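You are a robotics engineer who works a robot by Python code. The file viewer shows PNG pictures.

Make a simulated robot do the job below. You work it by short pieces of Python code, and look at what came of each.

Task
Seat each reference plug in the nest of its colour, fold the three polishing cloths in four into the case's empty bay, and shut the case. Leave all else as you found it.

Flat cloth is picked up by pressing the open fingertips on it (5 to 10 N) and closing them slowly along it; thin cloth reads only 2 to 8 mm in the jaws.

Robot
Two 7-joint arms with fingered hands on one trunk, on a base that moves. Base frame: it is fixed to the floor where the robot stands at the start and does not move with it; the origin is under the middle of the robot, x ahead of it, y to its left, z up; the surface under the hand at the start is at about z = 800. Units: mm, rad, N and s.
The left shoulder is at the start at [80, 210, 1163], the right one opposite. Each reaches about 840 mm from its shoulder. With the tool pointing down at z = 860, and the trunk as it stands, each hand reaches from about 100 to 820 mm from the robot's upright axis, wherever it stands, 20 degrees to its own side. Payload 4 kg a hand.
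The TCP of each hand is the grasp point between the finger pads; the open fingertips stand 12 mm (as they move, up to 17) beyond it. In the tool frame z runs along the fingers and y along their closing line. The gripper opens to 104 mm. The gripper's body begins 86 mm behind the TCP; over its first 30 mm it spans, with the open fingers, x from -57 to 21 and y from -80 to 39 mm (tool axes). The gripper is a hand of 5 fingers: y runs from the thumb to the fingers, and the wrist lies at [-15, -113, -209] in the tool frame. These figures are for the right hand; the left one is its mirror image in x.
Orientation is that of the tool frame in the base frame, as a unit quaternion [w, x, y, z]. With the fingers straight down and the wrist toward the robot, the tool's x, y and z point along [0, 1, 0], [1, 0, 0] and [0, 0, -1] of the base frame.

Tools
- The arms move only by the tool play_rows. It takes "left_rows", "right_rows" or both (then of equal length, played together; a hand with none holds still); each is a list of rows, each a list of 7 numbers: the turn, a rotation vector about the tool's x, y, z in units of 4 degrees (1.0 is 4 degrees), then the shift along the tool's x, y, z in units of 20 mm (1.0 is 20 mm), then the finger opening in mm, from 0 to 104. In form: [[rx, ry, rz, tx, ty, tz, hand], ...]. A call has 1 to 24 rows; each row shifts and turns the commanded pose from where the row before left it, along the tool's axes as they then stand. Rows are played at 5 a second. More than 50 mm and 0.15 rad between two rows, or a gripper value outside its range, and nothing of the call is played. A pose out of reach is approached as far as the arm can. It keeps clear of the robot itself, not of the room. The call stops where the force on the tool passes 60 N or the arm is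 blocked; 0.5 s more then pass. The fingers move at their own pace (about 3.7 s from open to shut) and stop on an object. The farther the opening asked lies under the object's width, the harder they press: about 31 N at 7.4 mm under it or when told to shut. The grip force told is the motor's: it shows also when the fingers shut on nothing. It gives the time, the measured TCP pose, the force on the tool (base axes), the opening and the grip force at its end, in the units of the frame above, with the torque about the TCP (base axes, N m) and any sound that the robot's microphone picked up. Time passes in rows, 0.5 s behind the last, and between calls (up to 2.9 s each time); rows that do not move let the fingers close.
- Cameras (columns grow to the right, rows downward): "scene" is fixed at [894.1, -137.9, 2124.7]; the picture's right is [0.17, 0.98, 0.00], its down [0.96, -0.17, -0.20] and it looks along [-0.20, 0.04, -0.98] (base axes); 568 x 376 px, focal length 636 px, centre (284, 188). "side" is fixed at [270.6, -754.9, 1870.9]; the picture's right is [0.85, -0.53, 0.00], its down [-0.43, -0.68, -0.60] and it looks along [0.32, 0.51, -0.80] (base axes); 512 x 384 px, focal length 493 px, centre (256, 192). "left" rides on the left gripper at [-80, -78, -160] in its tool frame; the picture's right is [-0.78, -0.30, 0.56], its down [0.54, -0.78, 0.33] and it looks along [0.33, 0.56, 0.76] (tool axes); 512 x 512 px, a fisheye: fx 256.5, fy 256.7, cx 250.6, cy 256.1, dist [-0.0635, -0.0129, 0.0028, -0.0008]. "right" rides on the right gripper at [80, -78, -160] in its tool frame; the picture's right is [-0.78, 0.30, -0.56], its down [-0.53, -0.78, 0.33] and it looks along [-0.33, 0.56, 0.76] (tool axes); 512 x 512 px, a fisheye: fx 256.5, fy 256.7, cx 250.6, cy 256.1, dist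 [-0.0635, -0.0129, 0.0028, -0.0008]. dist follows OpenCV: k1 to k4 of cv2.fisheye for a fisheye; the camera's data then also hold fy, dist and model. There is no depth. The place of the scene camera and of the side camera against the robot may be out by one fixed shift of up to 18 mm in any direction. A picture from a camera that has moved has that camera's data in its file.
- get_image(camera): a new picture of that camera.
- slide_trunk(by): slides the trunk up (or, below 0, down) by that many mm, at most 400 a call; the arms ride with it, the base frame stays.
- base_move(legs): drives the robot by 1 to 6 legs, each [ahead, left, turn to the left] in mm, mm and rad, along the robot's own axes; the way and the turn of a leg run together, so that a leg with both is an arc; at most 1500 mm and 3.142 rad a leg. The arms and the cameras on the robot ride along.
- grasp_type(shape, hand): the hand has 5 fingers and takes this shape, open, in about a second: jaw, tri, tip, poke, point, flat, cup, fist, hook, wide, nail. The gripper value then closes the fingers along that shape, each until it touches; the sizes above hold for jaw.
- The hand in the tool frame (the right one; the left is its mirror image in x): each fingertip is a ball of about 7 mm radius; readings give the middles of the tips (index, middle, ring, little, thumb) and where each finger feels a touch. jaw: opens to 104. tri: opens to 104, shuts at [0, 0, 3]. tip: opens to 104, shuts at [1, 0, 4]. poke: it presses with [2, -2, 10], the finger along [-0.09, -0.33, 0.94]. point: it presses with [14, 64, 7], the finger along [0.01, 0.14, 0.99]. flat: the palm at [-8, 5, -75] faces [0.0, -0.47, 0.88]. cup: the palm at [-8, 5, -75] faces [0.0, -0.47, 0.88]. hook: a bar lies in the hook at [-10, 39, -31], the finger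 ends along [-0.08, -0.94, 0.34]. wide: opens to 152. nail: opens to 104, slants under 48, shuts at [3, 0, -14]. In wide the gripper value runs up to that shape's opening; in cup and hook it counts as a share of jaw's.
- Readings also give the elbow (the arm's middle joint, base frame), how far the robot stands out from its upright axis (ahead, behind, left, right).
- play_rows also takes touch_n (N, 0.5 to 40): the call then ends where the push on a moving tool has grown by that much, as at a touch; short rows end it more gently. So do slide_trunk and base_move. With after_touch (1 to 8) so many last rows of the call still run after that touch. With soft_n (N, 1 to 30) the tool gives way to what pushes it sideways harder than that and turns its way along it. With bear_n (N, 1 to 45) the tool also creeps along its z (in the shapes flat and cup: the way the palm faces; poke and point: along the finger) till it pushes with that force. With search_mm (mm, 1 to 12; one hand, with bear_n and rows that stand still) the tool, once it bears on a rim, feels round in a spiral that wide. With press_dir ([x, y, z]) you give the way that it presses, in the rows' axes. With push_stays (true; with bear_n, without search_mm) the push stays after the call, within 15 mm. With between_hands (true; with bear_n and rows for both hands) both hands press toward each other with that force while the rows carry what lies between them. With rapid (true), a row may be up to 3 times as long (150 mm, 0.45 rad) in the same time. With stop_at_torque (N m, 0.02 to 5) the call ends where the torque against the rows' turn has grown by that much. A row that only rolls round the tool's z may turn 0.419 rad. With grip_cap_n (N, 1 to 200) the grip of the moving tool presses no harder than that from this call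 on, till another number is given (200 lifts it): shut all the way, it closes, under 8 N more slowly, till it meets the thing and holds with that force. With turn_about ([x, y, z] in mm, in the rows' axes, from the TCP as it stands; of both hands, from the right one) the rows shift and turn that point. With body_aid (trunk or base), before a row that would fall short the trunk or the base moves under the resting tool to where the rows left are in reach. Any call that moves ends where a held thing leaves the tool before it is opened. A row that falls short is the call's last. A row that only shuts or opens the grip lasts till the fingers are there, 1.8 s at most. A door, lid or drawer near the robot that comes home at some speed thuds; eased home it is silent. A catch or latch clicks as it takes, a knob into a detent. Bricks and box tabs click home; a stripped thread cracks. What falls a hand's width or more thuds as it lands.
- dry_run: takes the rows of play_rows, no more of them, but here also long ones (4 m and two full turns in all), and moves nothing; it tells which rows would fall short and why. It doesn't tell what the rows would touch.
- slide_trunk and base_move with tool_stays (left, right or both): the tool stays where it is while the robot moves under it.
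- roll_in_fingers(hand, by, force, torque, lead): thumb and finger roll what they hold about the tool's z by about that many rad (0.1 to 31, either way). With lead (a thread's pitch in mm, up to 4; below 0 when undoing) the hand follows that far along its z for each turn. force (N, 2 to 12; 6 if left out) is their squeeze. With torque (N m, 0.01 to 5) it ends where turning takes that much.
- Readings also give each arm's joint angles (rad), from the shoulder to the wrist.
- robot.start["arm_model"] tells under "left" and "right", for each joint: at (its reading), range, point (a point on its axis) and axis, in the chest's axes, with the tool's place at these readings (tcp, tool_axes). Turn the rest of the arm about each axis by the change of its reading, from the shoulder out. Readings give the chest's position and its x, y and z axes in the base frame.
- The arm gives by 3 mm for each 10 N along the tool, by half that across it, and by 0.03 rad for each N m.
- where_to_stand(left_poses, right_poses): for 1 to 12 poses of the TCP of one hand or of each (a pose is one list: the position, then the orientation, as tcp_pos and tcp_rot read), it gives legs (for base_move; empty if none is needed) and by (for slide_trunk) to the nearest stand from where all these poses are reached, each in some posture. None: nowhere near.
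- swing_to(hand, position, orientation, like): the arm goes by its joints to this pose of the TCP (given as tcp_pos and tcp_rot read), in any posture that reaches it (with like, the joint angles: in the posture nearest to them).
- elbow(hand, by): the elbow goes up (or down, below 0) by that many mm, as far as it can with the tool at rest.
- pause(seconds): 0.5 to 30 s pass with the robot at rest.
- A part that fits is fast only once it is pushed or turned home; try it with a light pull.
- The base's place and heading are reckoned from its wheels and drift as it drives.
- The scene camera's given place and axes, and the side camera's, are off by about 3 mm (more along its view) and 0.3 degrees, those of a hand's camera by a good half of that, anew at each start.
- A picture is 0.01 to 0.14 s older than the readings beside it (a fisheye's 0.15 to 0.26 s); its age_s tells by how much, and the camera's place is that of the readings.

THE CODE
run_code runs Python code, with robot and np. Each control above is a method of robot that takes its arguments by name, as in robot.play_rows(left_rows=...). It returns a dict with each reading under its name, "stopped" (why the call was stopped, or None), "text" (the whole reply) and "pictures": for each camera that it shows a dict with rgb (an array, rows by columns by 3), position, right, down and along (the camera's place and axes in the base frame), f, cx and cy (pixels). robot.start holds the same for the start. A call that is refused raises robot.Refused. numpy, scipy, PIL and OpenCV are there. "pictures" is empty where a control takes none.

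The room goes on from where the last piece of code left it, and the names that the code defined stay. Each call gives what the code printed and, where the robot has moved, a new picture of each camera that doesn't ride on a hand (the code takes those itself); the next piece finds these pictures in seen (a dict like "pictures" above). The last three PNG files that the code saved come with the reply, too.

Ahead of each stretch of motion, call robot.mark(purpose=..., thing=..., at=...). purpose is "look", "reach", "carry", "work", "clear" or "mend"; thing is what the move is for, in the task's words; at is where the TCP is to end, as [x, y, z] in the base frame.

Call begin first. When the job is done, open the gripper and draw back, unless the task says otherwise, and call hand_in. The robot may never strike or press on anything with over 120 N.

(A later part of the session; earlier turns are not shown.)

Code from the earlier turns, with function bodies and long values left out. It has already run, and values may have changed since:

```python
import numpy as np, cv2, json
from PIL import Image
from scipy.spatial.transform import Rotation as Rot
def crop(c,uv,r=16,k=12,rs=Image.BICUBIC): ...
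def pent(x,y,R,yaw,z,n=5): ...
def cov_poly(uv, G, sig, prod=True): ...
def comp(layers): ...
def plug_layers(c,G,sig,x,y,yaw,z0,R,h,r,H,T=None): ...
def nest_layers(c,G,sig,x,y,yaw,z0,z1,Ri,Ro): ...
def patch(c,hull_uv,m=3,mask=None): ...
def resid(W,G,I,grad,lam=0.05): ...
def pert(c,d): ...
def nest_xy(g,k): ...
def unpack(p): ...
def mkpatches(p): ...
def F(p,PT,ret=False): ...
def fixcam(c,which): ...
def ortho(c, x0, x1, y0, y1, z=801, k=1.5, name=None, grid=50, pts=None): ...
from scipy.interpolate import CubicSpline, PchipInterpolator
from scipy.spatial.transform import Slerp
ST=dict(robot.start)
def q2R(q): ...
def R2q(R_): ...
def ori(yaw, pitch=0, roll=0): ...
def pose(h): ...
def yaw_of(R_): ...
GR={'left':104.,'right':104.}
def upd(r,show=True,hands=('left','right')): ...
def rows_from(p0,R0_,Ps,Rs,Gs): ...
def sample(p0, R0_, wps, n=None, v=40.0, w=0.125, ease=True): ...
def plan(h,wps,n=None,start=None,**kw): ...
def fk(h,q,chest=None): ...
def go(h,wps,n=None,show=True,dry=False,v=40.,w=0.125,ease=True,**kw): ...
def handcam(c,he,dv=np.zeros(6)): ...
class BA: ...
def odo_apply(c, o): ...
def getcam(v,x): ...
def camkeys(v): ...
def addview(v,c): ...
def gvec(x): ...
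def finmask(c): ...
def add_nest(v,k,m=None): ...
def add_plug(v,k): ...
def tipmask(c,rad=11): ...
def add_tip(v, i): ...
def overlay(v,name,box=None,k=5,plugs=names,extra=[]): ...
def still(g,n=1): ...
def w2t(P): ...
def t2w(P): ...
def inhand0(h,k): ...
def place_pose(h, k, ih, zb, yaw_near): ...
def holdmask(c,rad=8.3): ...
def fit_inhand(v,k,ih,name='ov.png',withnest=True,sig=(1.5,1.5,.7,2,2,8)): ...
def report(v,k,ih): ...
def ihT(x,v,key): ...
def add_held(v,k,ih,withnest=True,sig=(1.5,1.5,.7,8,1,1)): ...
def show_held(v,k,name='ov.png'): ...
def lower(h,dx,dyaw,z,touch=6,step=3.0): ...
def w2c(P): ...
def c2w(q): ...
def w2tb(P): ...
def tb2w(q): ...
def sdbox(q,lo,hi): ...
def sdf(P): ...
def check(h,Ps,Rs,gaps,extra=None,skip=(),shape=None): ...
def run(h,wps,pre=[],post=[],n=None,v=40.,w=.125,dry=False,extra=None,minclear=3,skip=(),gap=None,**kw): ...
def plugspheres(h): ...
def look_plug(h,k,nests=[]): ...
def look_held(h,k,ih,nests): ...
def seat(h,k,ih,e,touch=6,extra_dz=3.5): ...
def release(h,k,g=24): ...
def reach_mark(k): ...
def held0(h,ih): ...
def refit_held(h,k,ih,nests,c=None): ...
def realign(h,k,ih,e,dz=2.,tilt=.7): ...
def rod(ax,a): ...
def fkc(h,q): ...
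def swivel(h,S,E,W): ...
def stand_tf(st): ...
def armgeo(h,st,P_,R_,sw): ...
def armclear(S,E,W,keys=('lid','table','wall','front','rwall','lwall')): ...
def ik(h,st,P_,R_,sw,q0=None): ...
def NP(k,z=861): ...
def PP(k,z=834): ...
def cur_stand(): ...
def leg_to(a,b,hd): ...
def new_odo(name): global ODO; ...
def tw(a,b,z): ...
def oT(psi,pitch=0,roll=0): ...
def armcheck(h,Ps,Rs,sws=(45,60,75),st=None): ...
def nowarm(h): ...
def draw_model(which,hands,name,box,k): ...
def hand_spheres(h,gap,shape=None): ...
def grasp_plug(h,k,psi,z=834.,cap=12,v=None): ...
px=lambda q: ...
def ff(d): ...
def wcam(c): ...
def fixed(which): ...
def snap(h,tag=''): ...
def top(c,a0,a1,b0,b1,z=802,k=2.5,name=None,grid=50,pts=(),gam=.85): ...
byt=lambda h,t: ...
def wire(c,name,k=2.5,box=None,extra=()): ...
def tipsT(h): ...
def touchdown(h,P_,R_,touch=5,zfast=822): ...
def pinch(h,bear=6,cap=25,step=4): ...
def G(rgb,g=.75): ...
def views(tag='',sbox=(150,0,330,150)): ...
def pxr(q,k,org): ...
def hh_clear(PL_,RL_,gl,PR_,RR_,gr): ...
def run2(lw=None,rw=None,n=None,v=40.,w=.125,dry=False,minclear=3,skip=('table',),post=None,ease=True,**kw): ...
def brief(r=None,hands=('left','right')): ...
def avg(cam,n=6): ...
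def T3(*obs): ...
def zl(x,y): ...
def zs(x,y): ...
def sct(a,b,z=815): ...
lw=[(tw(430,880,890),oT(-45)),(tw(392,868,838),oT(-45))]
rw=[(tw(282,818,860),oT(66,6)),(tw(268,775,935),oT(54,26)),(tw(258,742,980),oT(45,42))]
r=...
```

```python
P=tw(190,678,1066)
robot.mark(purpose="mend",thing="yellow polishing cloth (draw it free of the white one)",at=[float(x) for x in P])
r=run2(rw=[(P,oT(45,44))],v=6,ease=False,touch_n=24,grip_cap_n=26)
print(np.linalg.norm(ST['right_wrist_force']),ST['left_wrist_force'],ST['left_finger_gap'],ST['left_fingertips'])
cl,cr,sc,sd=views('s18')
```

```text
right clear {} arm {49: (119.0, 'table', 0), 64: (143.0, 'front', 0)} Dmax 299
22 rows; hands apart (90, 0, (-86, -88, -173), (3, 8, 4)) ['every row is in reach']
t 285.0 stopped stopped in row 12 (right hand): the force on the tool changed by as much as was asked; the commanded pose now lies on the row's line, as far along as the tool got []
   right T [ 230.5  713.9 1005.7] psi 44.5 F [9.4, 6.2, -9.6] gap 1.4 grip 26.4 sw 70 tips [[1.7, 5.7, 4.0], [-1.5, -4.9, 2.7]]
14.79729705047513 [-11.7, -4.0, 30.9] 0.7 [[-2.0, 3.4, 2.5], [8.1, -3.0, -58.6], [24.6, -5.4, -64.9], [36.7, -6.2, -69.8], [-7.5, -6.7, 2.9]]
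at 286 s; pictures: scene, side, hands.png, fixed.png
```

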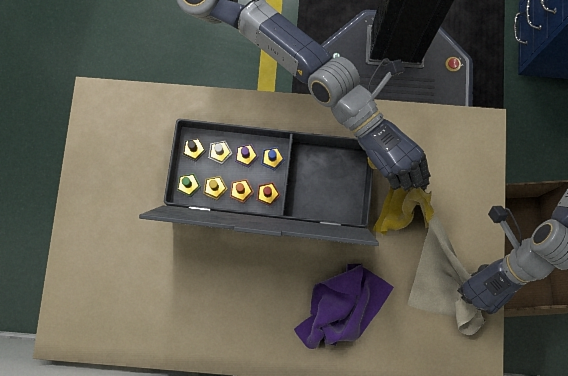

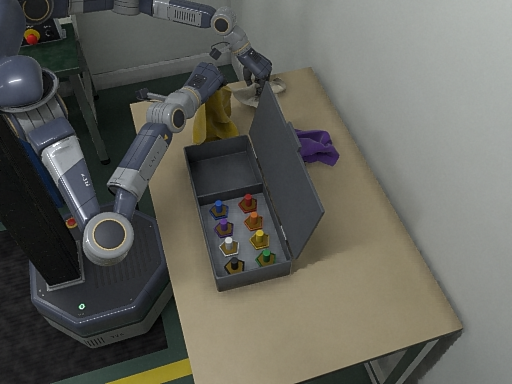

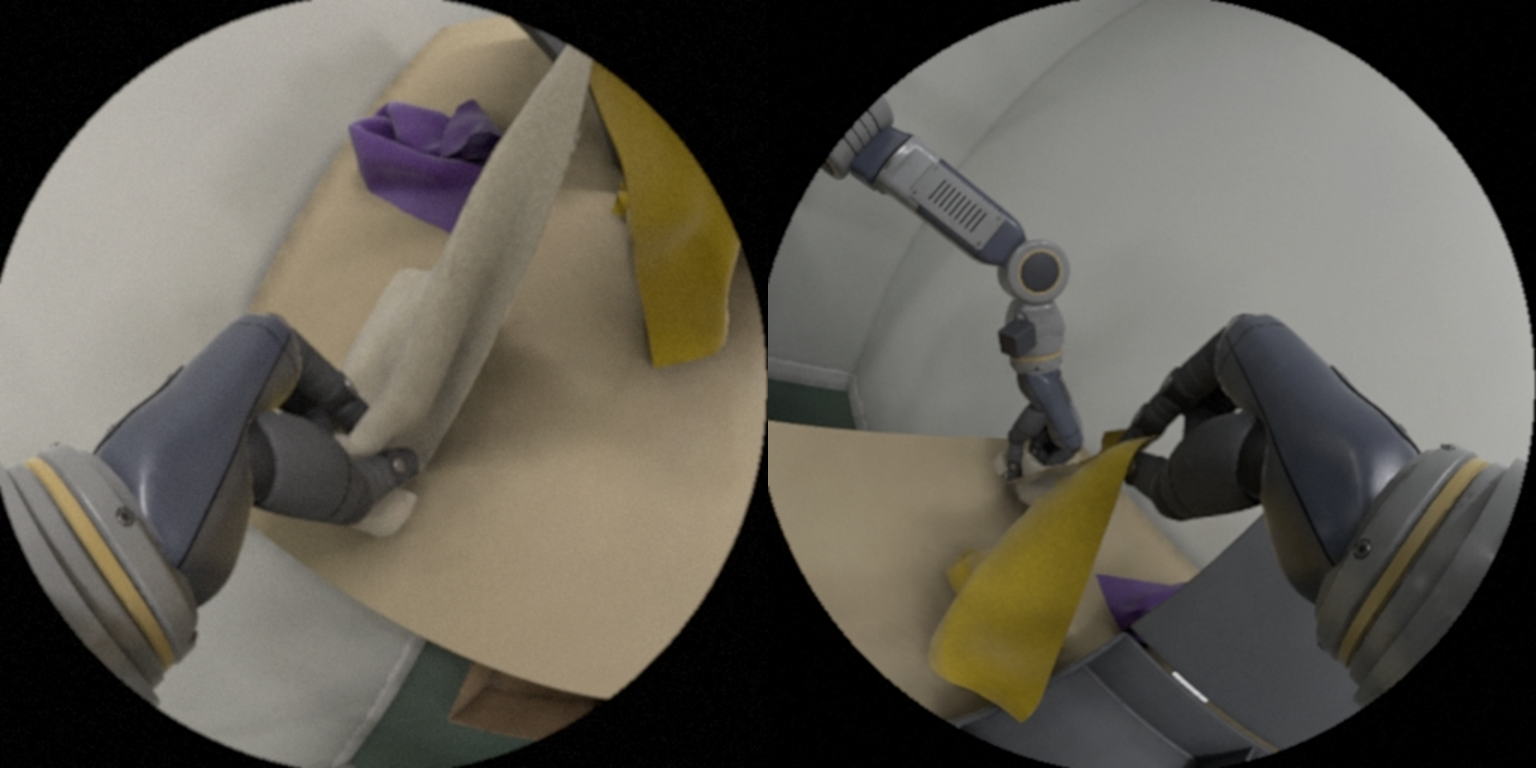

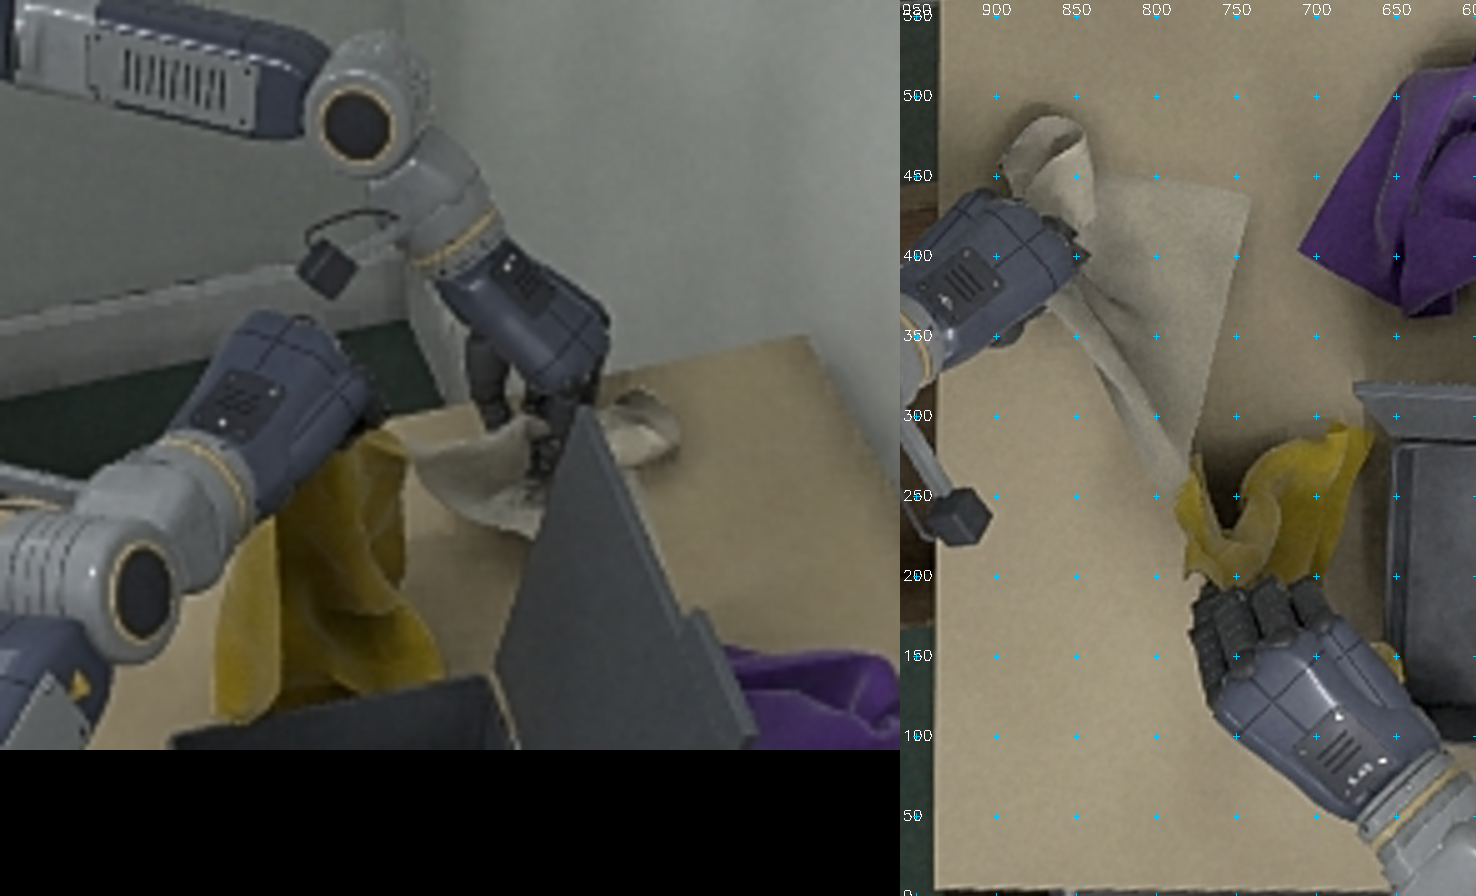

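```python
al=avg('left',3); ar=avg('right',3); asd=avg('side',3); asc=avg('scene',3)
t1=Image.fromarray(G(ar,.7)).crop((140,250,300,370)).resize((960,720),Image.LANCZOS)
t2=Image.fromarray(G(al,.8)).crop((200,240,340,360)).resize((840,720),Image.LANCZOS)
T=Image.new('RGB',(1800,720)); T.paste(t1,(0,0)); T.paste(t2,(960,0)); T.save('z1.png')
t3=Image.fromarray(G(asd,.8)).crop((195,60,275,125)).resize((960,780),Image.LANCZOS)
t4=Image.fromarray(G(asc,.8)).crop((385,165,455,235)).resize((780,780),Image.LANCZOS)
T=Image.new('RGB',(1740,780)); T.paste(t3,(0,0)); T.paste(t4,(960,0)); T.save('z2.png')
```

```text
at 286 s; pictures: z1.png, z2.png
```

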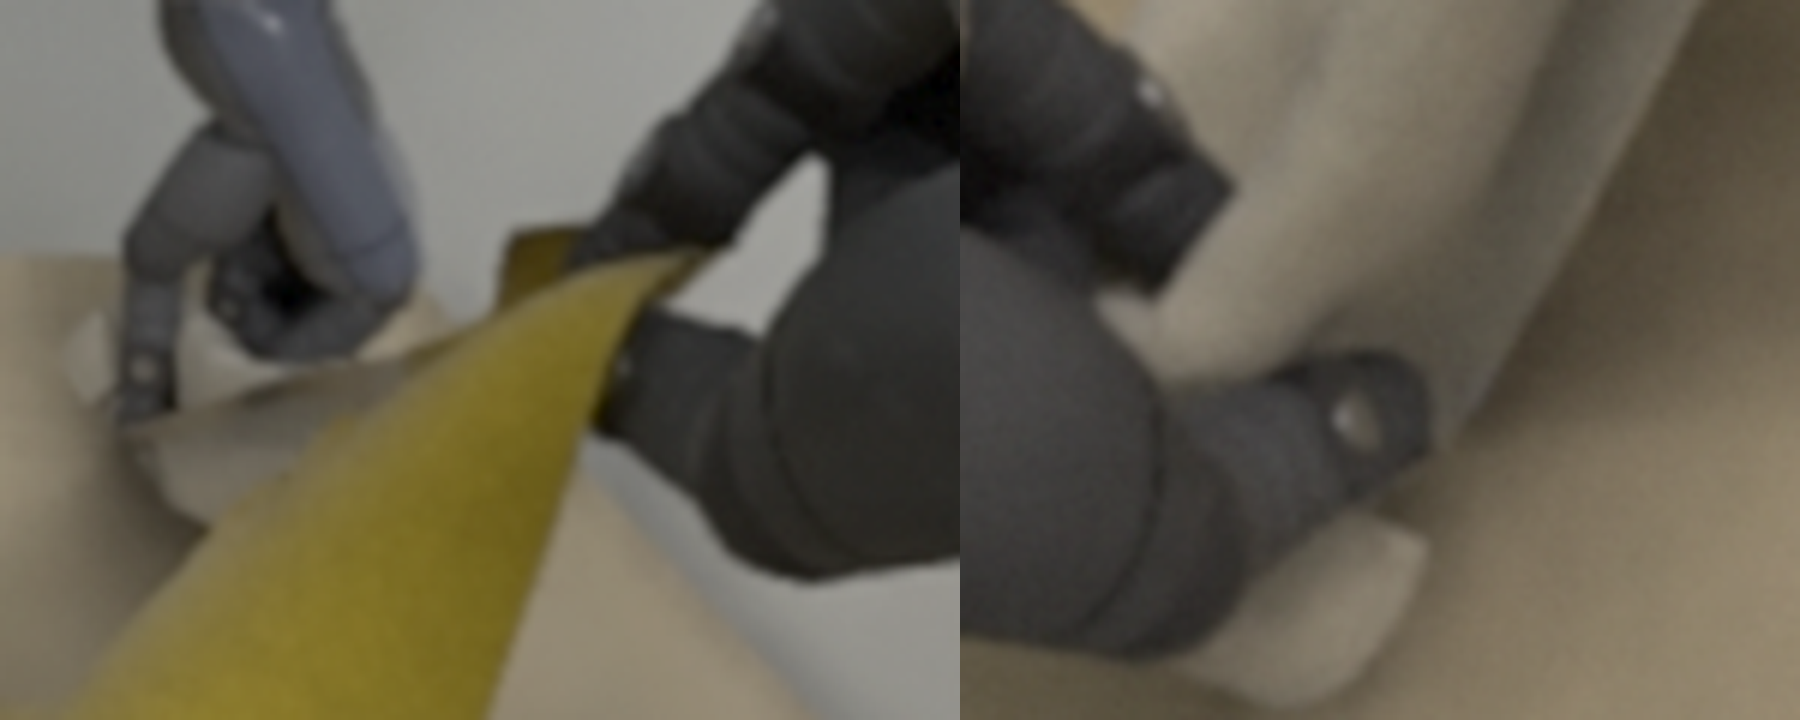

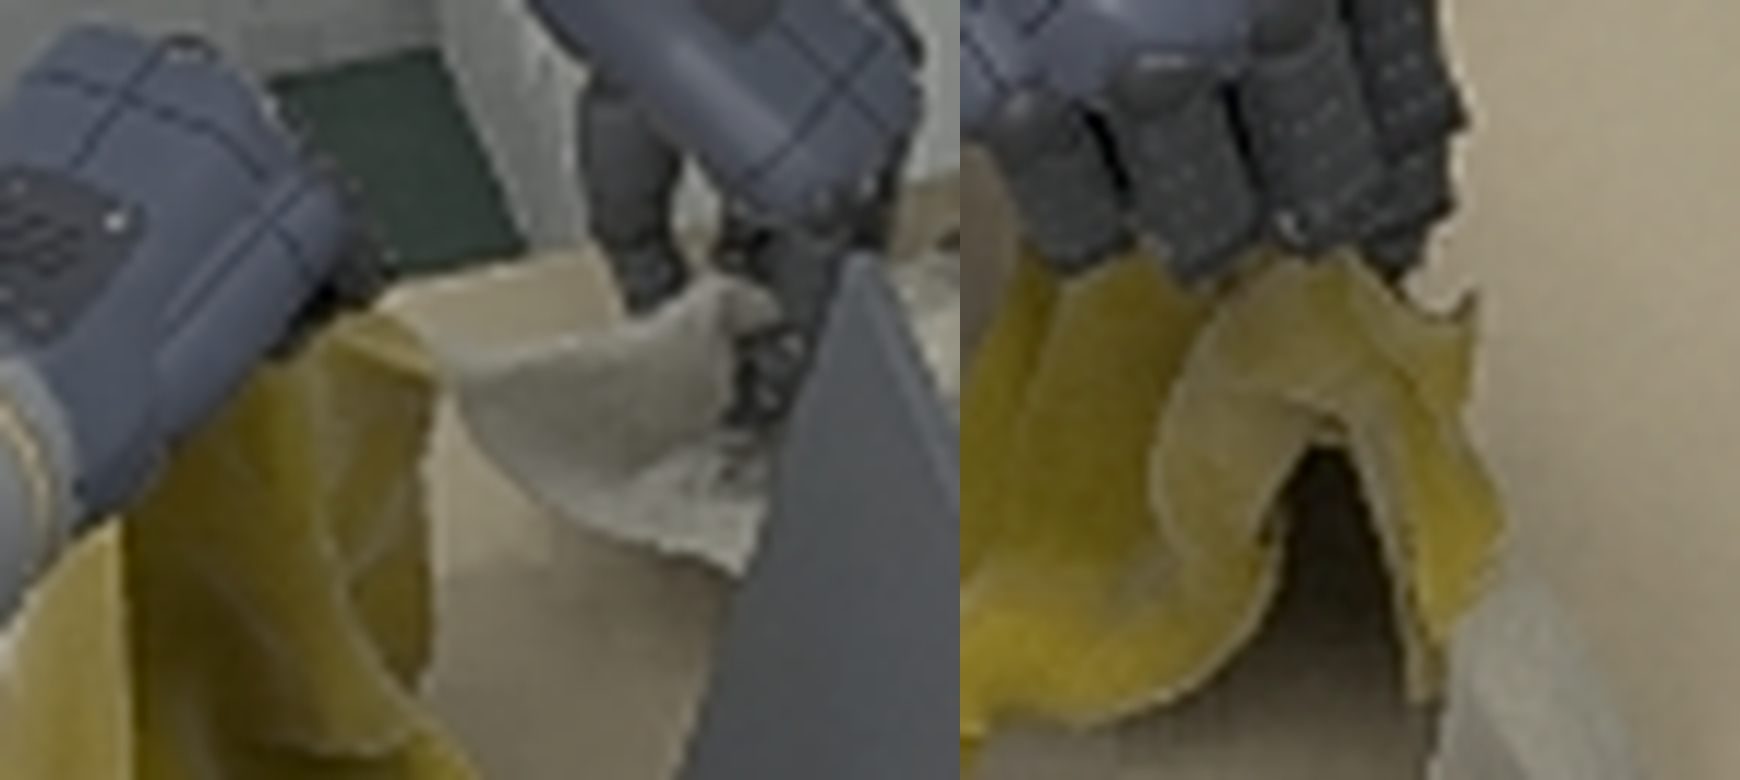

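```python
robot.mark(purpose="carry",thing="white polishing cloth (lift it to hang open)",at=[float(x) for x in tw(418,810,1065)])
lw=[(tw(392,850,870),oT(-48)),(tw(408,828,980),oT(-55)),(tw(418,810,1078),oT(-60))]
rw=[(tw(235,735,1000),oT(45,38)),(tw(200,775,1035),oT(45,24)),(tw(184,795,1066),oT(45,12))]
run2(lw=lw,rw=rw,v=22,dry=True)
r=run2(lw=lw,rw=rw,v=22,grip_cap_n=15)
cl,cr,sc,sd=views('s19',(130,0,310,150))
```

```text
left clear {} arm {57: (179.0, 'table', 0), 72: (179.0, 'table', 0)} Dmax 570
right clear {} arm {55: (115.0, 'front', 9), 70: (167.0, 'front', 6)} Dmax 296
15 rows; hands apart (79, 4, (-86, -88, -173), (3, 24, -28)) ['every row is in reach']
left clear {} arm {57: (179.0, 'table', 0), 72: (179.0, 'table', 0)} Dmax 570
right clear {} arm {55: (115.0, 'front', 9), 70: (167.0, 'front', 6)} Dmax 296
15 rows; hands apart (79, 4, (-86, -88, -173), (3, 24, -28)) ['every row is in reach']
t 289.1 stopped None []
   left T [ 421.   814.4 1060.4] psi -59.6 F [-0.1, 1.3, -1.7] gap 0.0 grip 15.1 sw 71 tips [[-2.0, 3.4, 2.5], [-6.9, -7.0, 3.6]]
   right T [ 182.6  794.4 1071.4] psi 45.2 F [0.9, 0.5, 0.7] gap 2.2 grip 15.0 sw 79 tips [[3.9, 6.3, 2.8], [-4.9, -2.3, 0.7]]
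at 290 s; pictures: scene, side, hands.png, fixed.png
```

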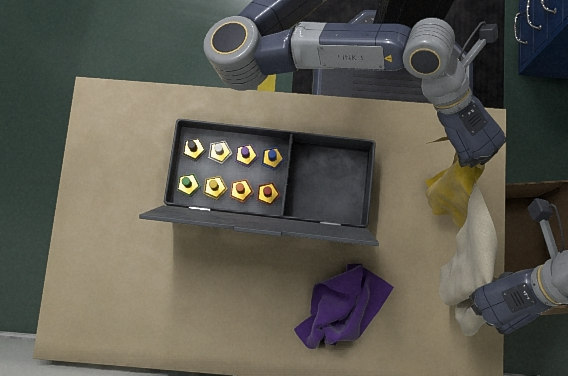

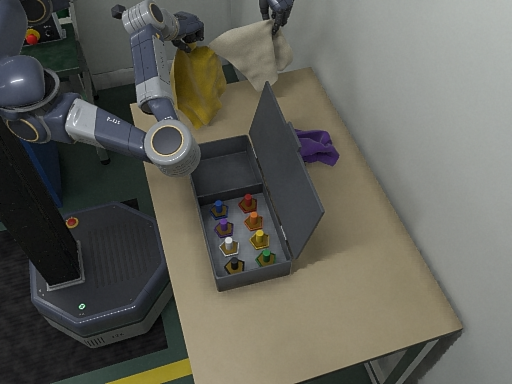

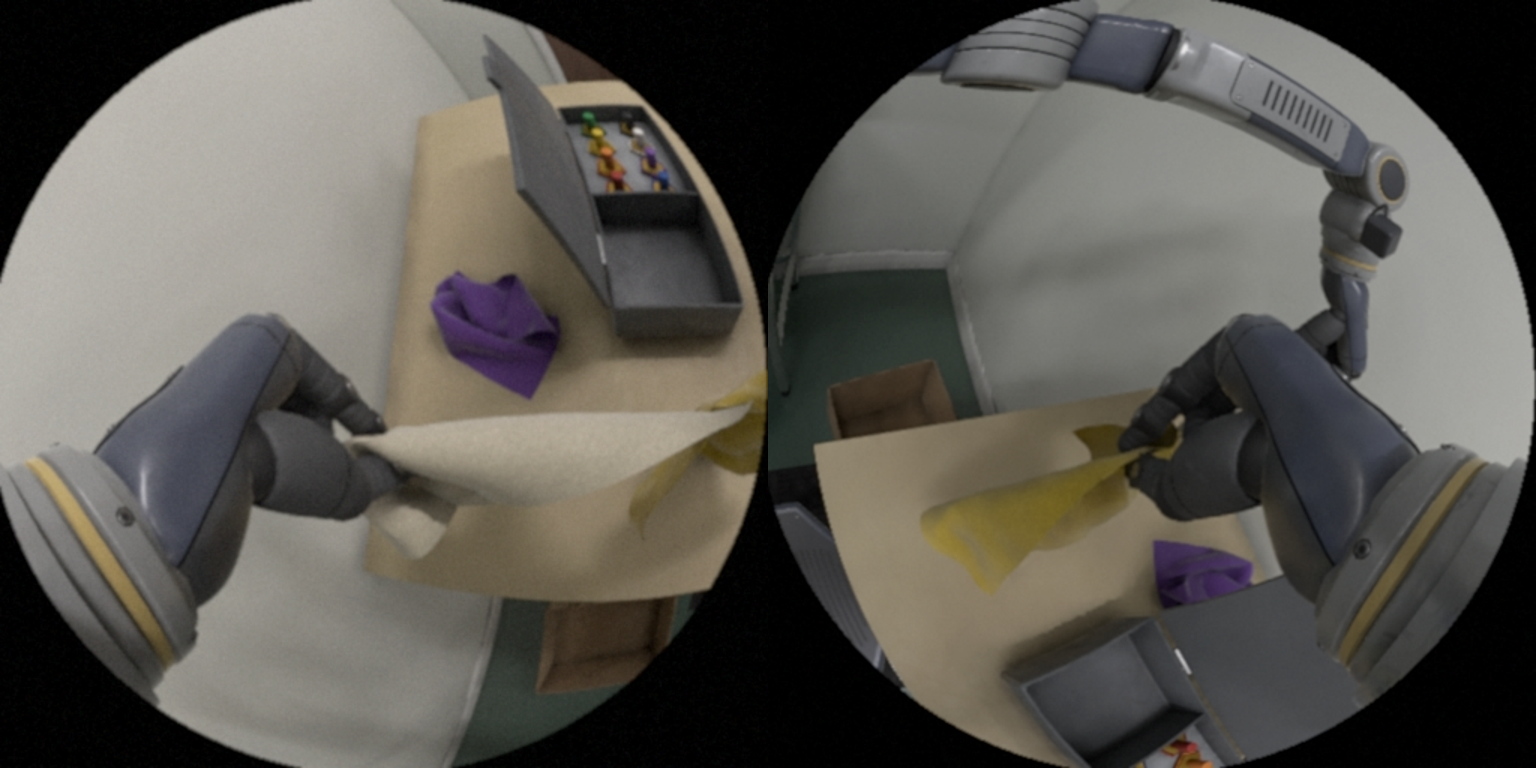

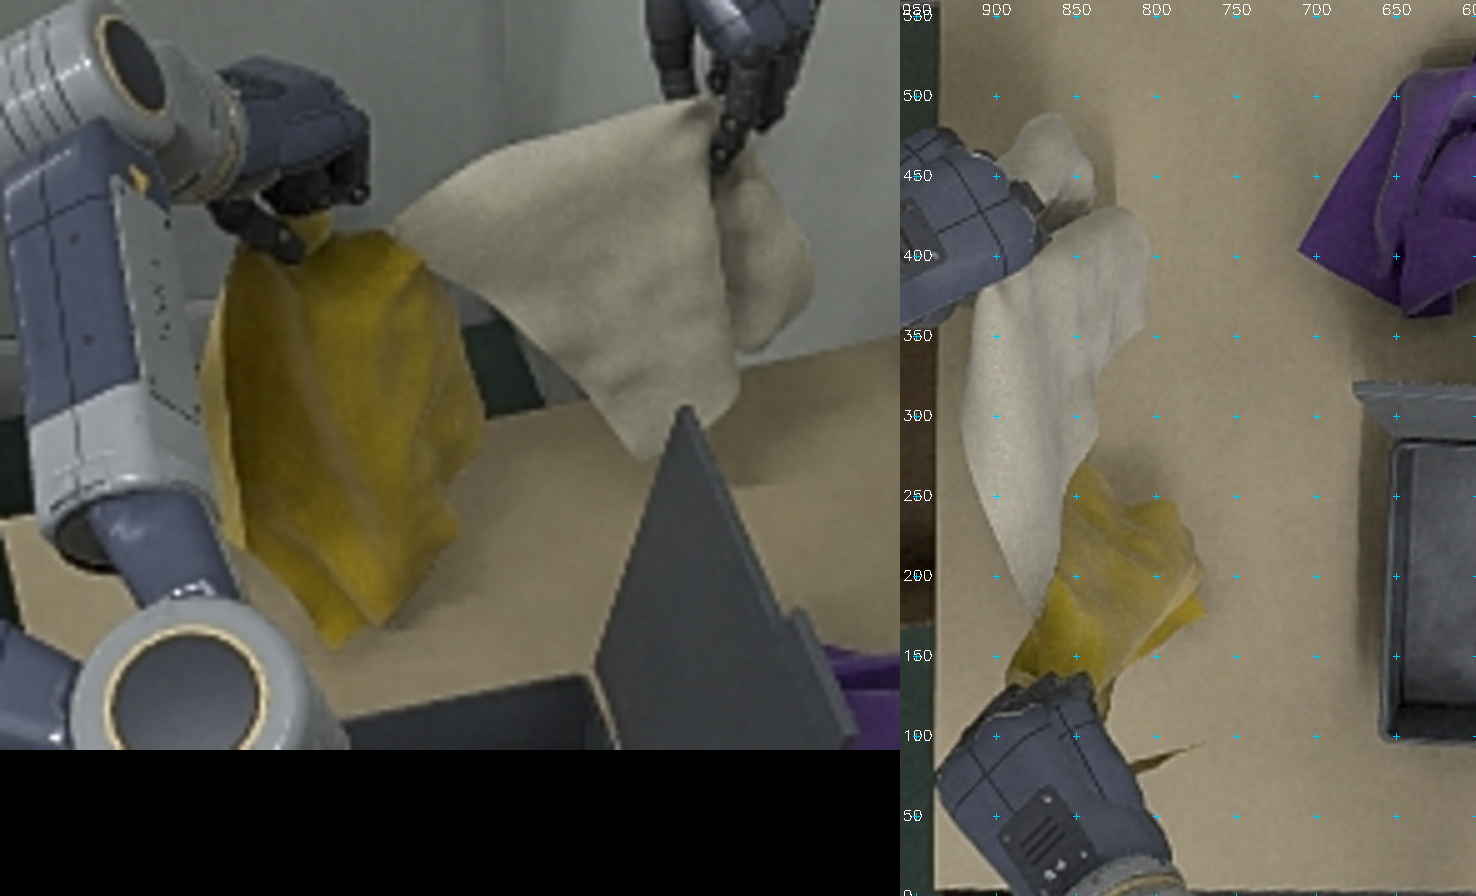

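```python
al=avg('left',3); asd=avg('side',4); asc=avg('scene',4); ar=avg('right',3)
cl['rgb']=al; sd['rgb']=asd; sc['rgb']=asc; cr['rgb']=ar
t1=Image.fromarray(G(al,.85)).crop((210,220,512,400)).resize((1510,900),Image.LANCZOS); t1.save('z1.png')
t3=Image.fromarray(G(asd,.85)).crop((160,10,300,135)).resize((1120,1000),Image.LANCZOS)
t4=Image.fromarray(G(asc,.85)).crop((415,130,515,345)).resize((465,1000),Image.LANCZOS)
T=Image.new('RGB',(1585,1000)); T.paste(t3,(0,0)); T.paste(t4,(1120,0)); T.save('z2.png')
def zs(x,y): return (130+x/5-.4,y/5-.4)
print('W0',T3((cl,(752/1.5,403/1.5)),(sd,zs(392,228)),(sc,sct(172,875,802))))
print('W1a',T3((sd,zs(640,457)),(sc,sct(355,806,802))))
print('W1b',T3((sd,zs(738,392)),(sc,sct(425,812,802))))
print('c',T3((sd,zs(745,352)),(cl,(420/1.5,557/1.5))))
```

```text
W0 (array([ 227.9,  808.2, 1057.7]), array([-4.1, -1.5, -4.9,  0.7,  4.3, -2.9]))
W1a (array([365.6, 784.6, 887.5]), array([-1.7, -0.5, -0.6,  1. ]))
W1b (array([430.4, 784.1, 917.9]), array([ 0.1,  0. ,  0.1, -0.1]))
c (array([492.9, 911.5, 839.2]), array([ 3.2, -1.9,  1.9,  0.2]))
at 291 s; pictures: z1.png, z2.png
```

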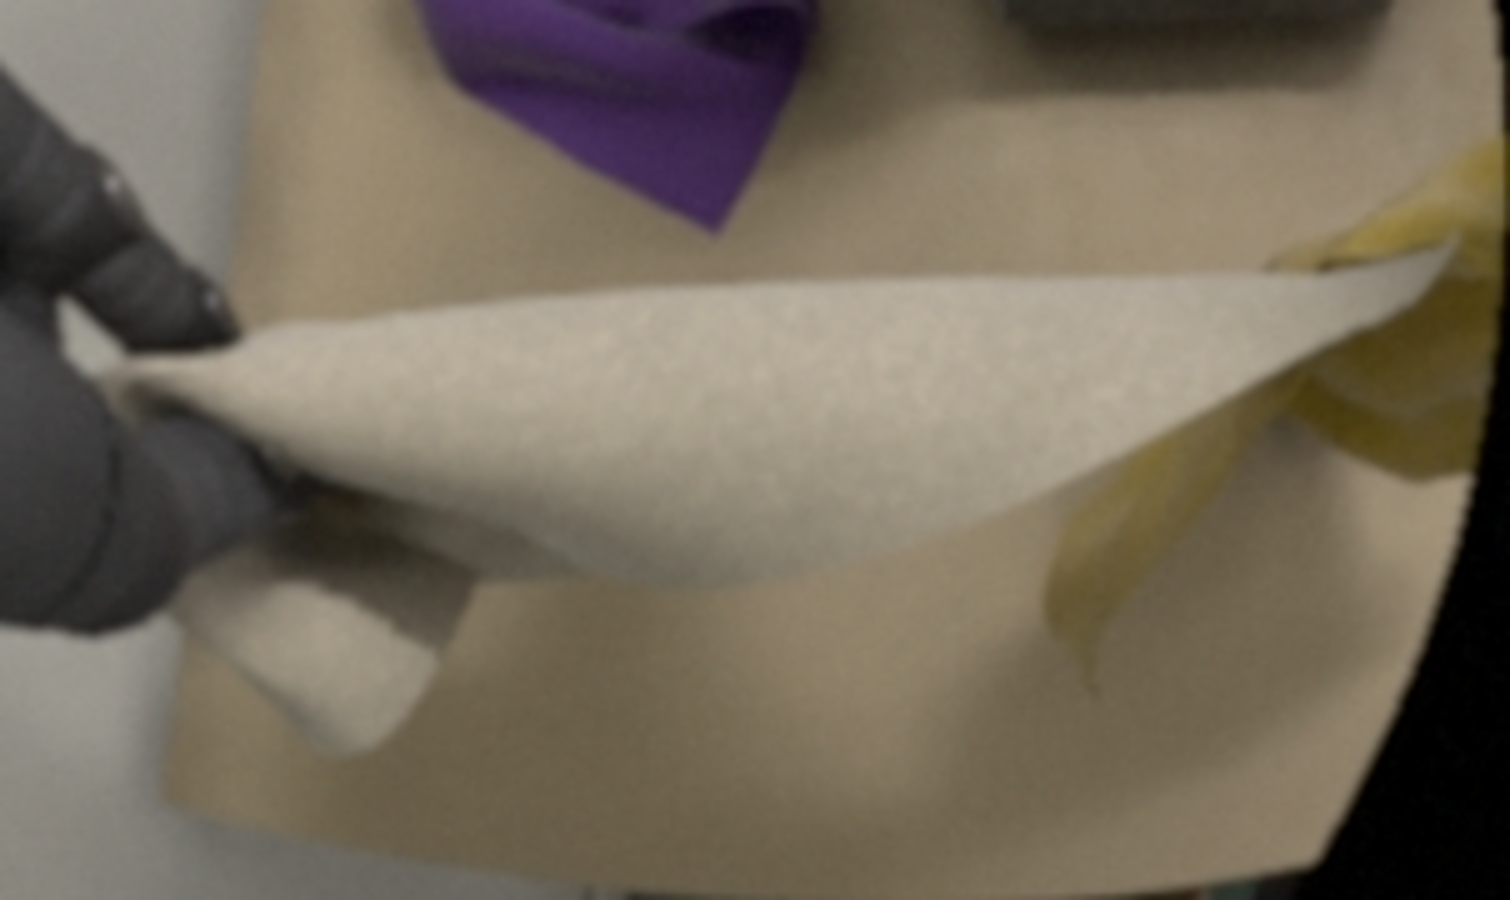

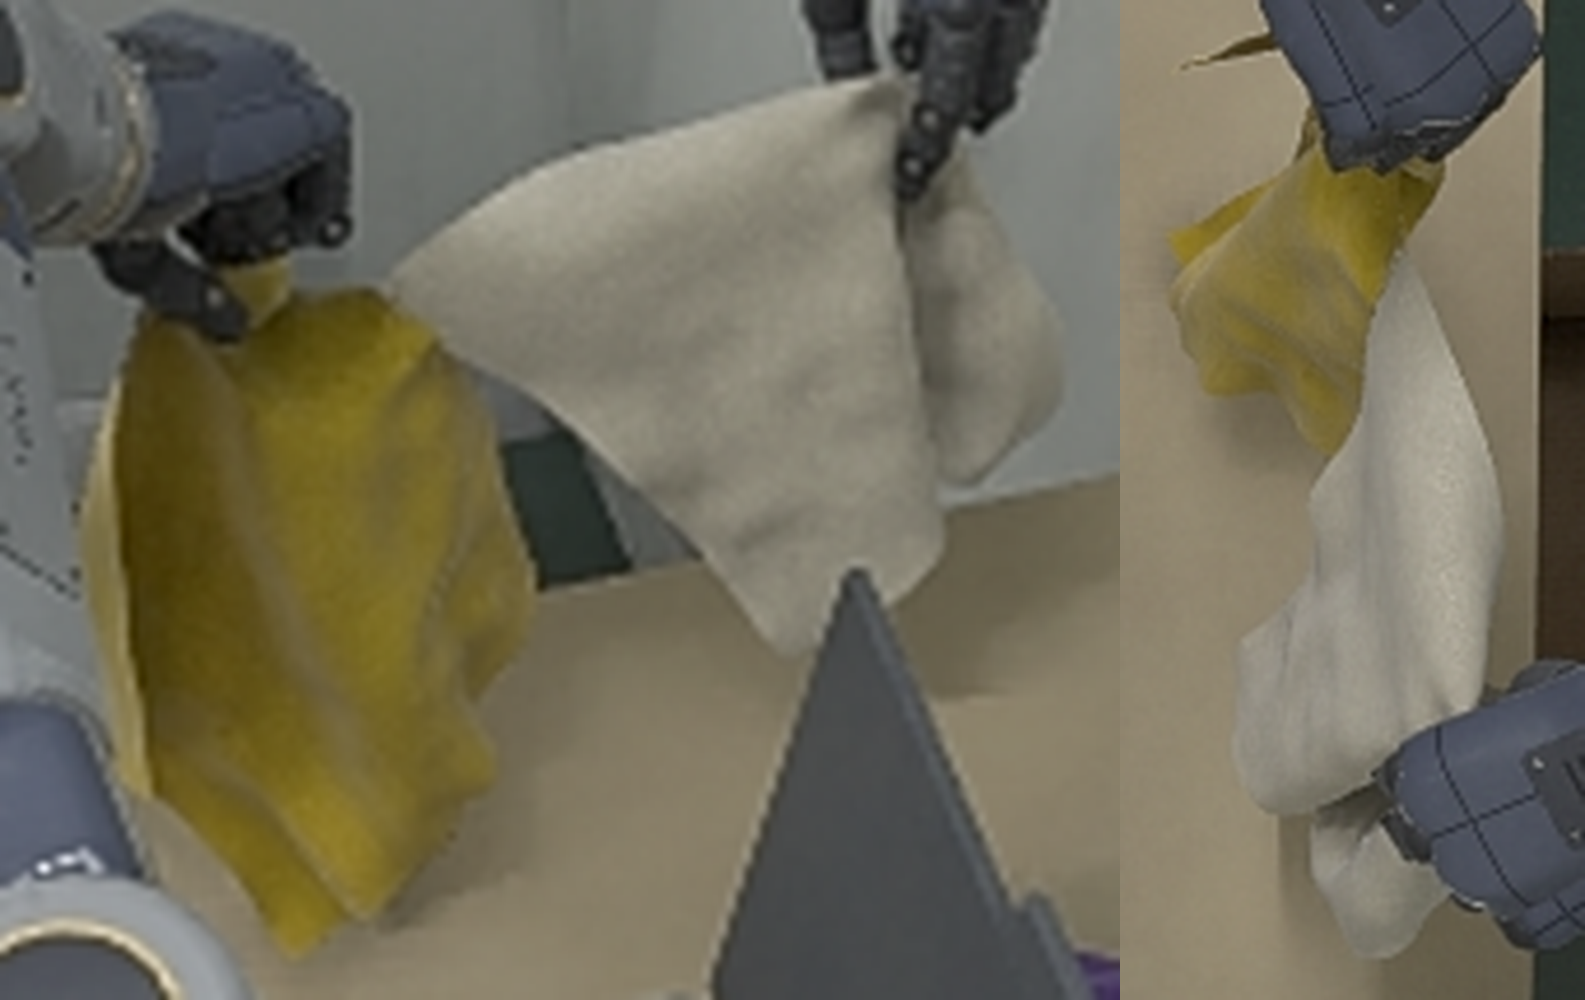

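```python
robot.mark(purpose="carry",thing="white and yellow polishing cloths (trail them out on the table)",at=[float(x) for x in tw(152,872,835)])
lw=[(tw(345,770,1082),oT(-58)),(tw(288,738,1072),oT(-55)),(tw(292,748,1030),oT(-55)),(tw(312,790,965),oT(-55)),(tw(340,845,915),oT(-55)),(tw(362,885,893),oT(-55))]
rw=[(tw(108,750,1092),oT(50,8)),(tw(52,716,1086),oT(55,4)),(tw(58,726,1040),oT(52,2)),(tw(85,770,950),oT(48)),(tw(122,828,875),oT(45)),(tw(150,872,838),oT(45))]
run2(lw=lw,rw=rw,v=28,dry=True)
```

```text
left clear {} arm {56: (187.0, 'wall', 0), 71: (187.0, 'wall', 0)} Dmax 564
right clear {} arm {64: (83.0, 'front', 18), 79: (133.0, 'front', 18)} Dmax 353
19 rows; hands apart (92, 9, (-86, -88, -173), (-42, -5, -98)) ['every row is in reach']
at 291 s; pictures: scene, side
```

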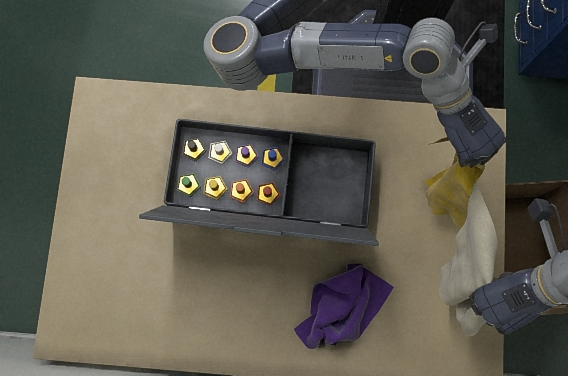

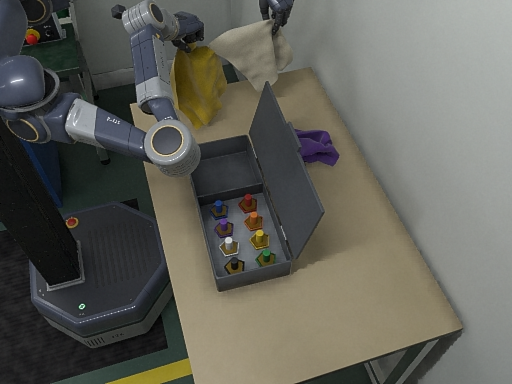

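```python
def sync2(lw,rw,v=30.,w=.125,n=None,dry=False,minclear=3,skip=('table',),post=0,ease=True,off=None,**kw):
    W={'left':lw,'right':rw}; Pn={};Rn={};Gn={}
    for h in W:
        p0,R0_=pose(h)
        if off and h in off: p0=p0+np.array(off[h],float)
        Pn[h]=[p0]+[np.array(a[0],float) for a in W[h]]; Rn[h]=[R0_]; Gn[h]=[]; g=GR[h]
        for a in W[h]:
            Rn[h].append(a[1] if len(a)>1 and a[1] is not None else Rn[h][-1])
            if len(a)>2 and a[2] is not None: g=a[2]
            Gn[h].append(g)
    m=len(lw)
    seg=[max(max(np.linalg.norm(Pn[h][i+1]-Pn[h][i])/v,(Rn[h][i].inv()*Rn[h][i+1]).magnitude()/w,1e-3) for h in W) for i in range(m)]
    T=np.r_[0,np.cumsum(seg)]; tt=np.linspace(0,T[-1],400)
    sp={h:PchipInterpolator(T,np.array(Pn[h])) for h in W}; sl={h:Slerp(T,Rot.concatenate(Rn[h])) for h in W}
    ds=np.max([np.maximum(np.linalg.norm(np.diff(sp[h](tt),axis=0),axis=1)/v,(sl[h](tt[:-1]).inv()*sl[h](tt[1:])).magnitude()/w) for h in W],0)+1e-9
    S=np.r_[0,np.cumsum(ds)]; n=n or int(np.ceil(S[-1]+(2 if ease and S[-1]>1.5 else 0))); wt=np.ones(n)
    if ease and n>=4: wt[0]=.4;wt[1]=.8;wt[-2]=.65;wt[-1]=.3
    t=np.clip(np.interp(np.cumsum(wt)/wt.sum()*S[-1],S,tt),0,T[-1]); idx=np.clip(np.searchsorted(T,t-1e-6)-1,0,m-1)
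    rows={};Pq={};Rq={};gq={};ok=True
    for h in W:
        Pq[h]=sp[h](t); Rq[h]=sl[h](t); rows[h]=rows_from(Pn[h][0],Rn[h][0],Pq[h],Rq[h],[Gn[h][i] for i in idx]); gq[h]=[max(r_[6],2) for r_ in rows[h]]
        ck=check(h,Pq[h],Rq[h],gq[h],skip=skip); sw=nowarm(h)[0]; ac,Dm=armcheck(h,Pq[h],Rq[h],sws=(sw-15,sw)); print(h,'clear',ck,'arm',ac,'Dmax',Dm)
        ok&=all(v_[0]>=minclear for v_ in ck.values()) and all(a_[0]>=10 for a_ in ac.values())
        rows[h]=rows[h]+still(rows[h][-1][6],post)
    hc=hh_clear(Pq['left'],Rq['left'],gq['left'],Pq['right'],Rq['right'],gq['right']); d=np.linalg.norm(Pq['left']-Pq['right'],axis=1)
    args={h+'_rows':rows[h] for h in rows}
    dr=robot.dry_run(**{k:r_[:24] for k,r_ in args.items()})['text'].split('\n'); print(n,'rows; hands apart',hc,'TCP dist %.0f..%.0f'%(d.min(),d.max()),[x for x in dr if 'fingertips' not in x])
    if dry: return
    assert ok and hc[0]>=5 and dr[0]=='every row is in reach'
    r=robot.play_rows(**args,**kw)
    for h in rows: GR[h]=rows[h][-1][6]
    upd(r,False); brief(r,rows.keys()); return r
sync2(lw,rw,v=28,dry=True)
r=sync2(lw,rw,v=26)
cl,cr,sc,sd=views('s20',(130,20,310,170))
```

```text
left clear {} arm {56: (188.0, 'wall', 0), 71: (188.0, 'wall', 0)} Dmax 563
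right clear {} arm {64: (83.0, 'front', 19), 79: (133.0, 'front', 19)} Dmax 353
20 rows; hands apart (78, 6, (-86, -88, -173), (-42, 24, -76)) TCP dist 219..239 ['every row is in reach']
left clear {} arm {56: (188.0, 'wall', 0), 71: (188.0, 'wall', 0)} Dmax 564
right clear {} arm {64: (83.0, 'front', 20), 79: (133.0, 'front', 20)} Dmax 353
21 rows; hands apart (78, 7, (-86, -88, -173), (-42, 24, -76)) TCP dist 219..239 ['every row is in reach']
t 295.4 stopped None []
   left T [363.  886.1 892.2] psi -55.4 F [-1.0, 0.4, 0.0] gap 0.0 grip 14.8 sw 72 tips [[-2.0, 3.4, 2.5], [-6.9, -7.0, 3.6]]
   right T [149.3 872.2 837.7] psi 45.3 F [0.0, 0.0, 1.2] gap 2.2 grip 14.8 sw 79 tips [[3.9, 6.3, 2.8], [-4.9, -2.3, 0.7]]
at 295 s; pictures: scene, side, hands.png, fixed.png
```

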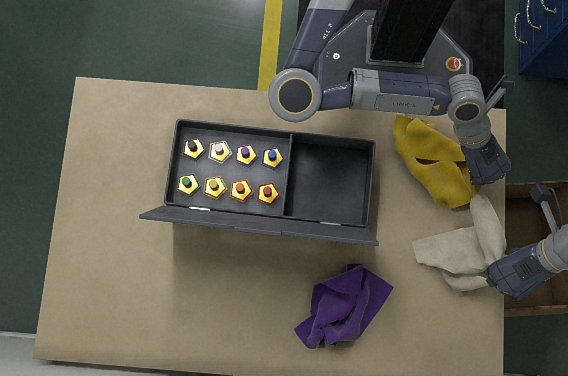

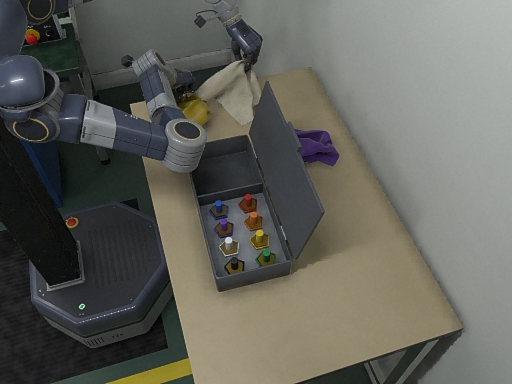

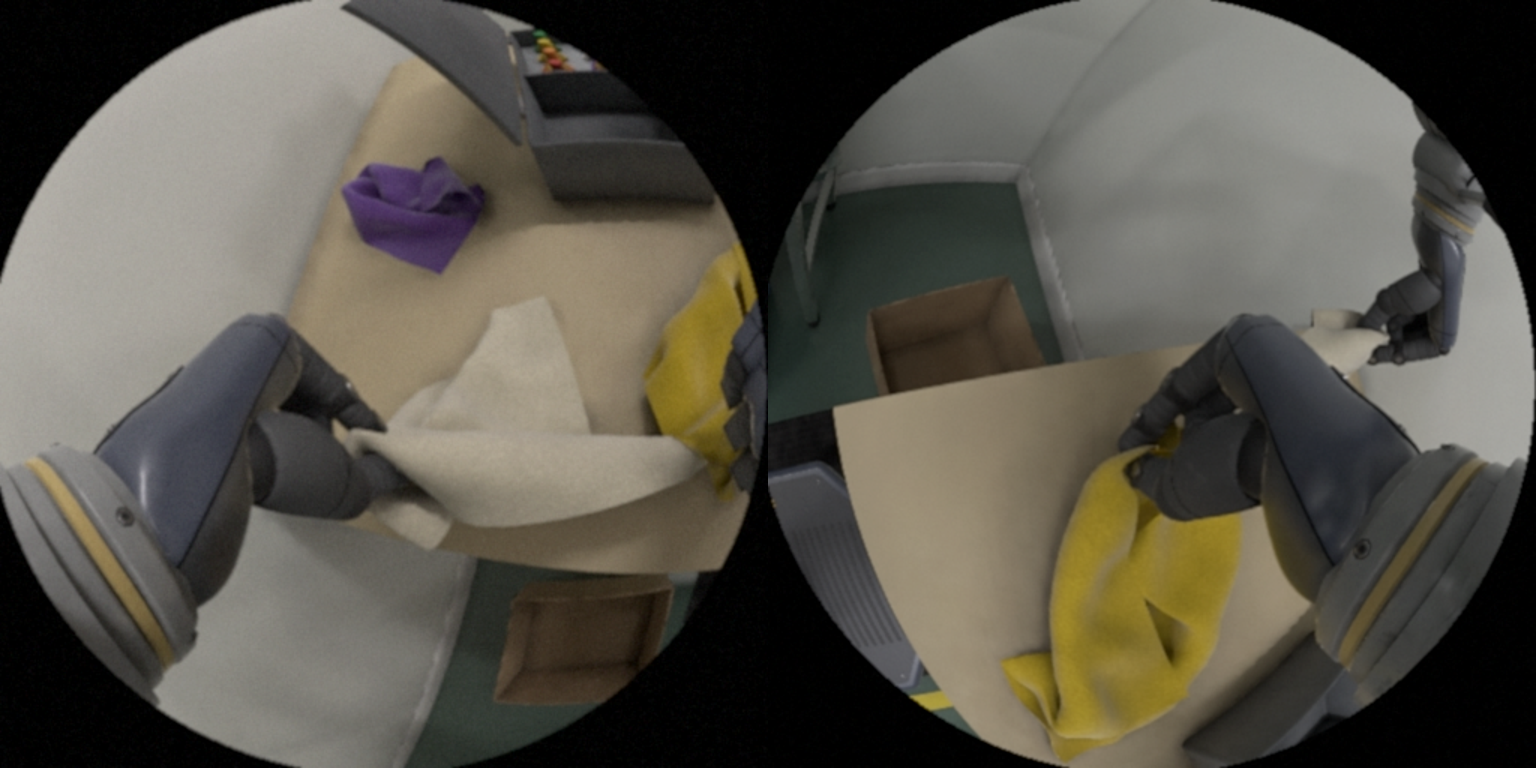

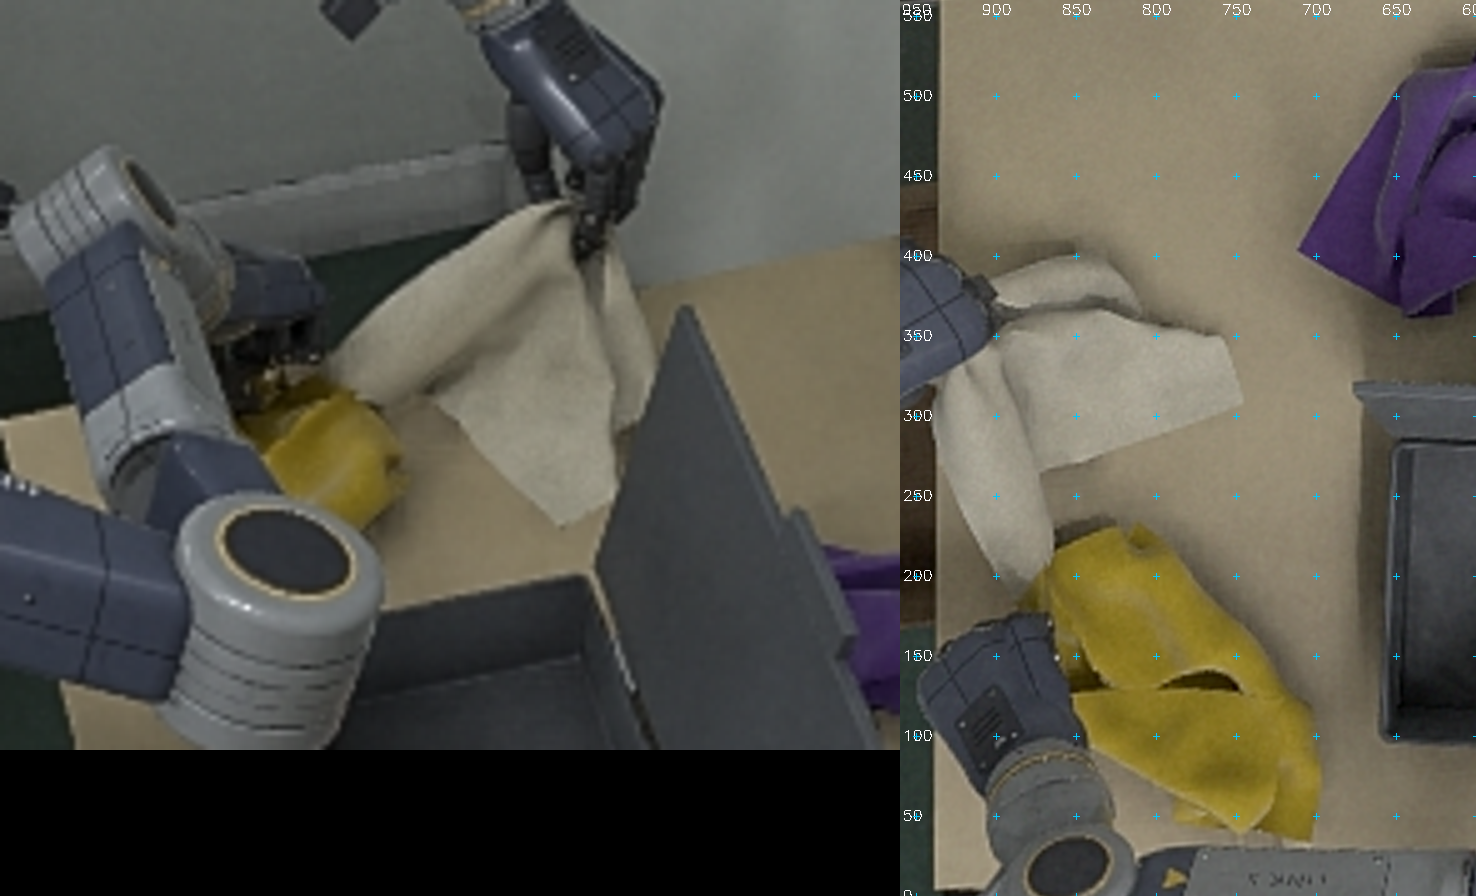

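```python
robot.mark(purpose="clear",thing="yellow polishing cloth",at=[float(x) for x in tw(165,845,875)])
r=run2(rw=[(tw(150,872,826),oT(45),0),(tw(150,872,825),oT(45),30)],v=8,ease=False,post={'right':still(30,2)},grip_cap_n=12)
r=run2(rw=[(tw(148,866,855),oT(35),30),(tw(165,845,875),oT(10),30)],v=20)
cl,cr,sc,sd=views('s21',(130,20,310,170))
ar=avg('right',4); cr['rgb']=ar
top(cr,140,270,810,940,z=810,k=7,grid=25,name='z1.png',gam=.75)
```

```text
right clear {} arm {64: (80.0, 'front', 1), 79: (128.0, 'front', 1)} Dmax 358
2 rows; hands apart (114, 0, (-86, -88, -173), (-15, -62, -142)) ['every row is in reach']
t 297.4 stopped None []
   right T [150.4 871.3 825.7] psi 44.8 F [-0.9, 0.9, 1.1] gap 22.0 grip 2.5 sw 78 tips [[0.6, 12.2, 2.2], [0.9, -12.0, 0.8]]
right clear {} arm {63: (79.0, 'front', 0), 78: (127.0, 'front', 0)} Dmax 354
8 rows; hands apart (90, 7, (-86, -88, -173), (6, -5, -98)) ['every row is in reach']
t 299.5 stopped None []
   right T [165.9 845.4 874.6] psi 10.1 F [0.0, 0.0, -0.3] gap 32.8 grip 0.1 sw 73 tips [[0.4, 21.9, 4.2], [0.1, -23.4, 3.9]]
at 300 s; pictures: scene, side, hands.png, fixed.png, z1.png
```

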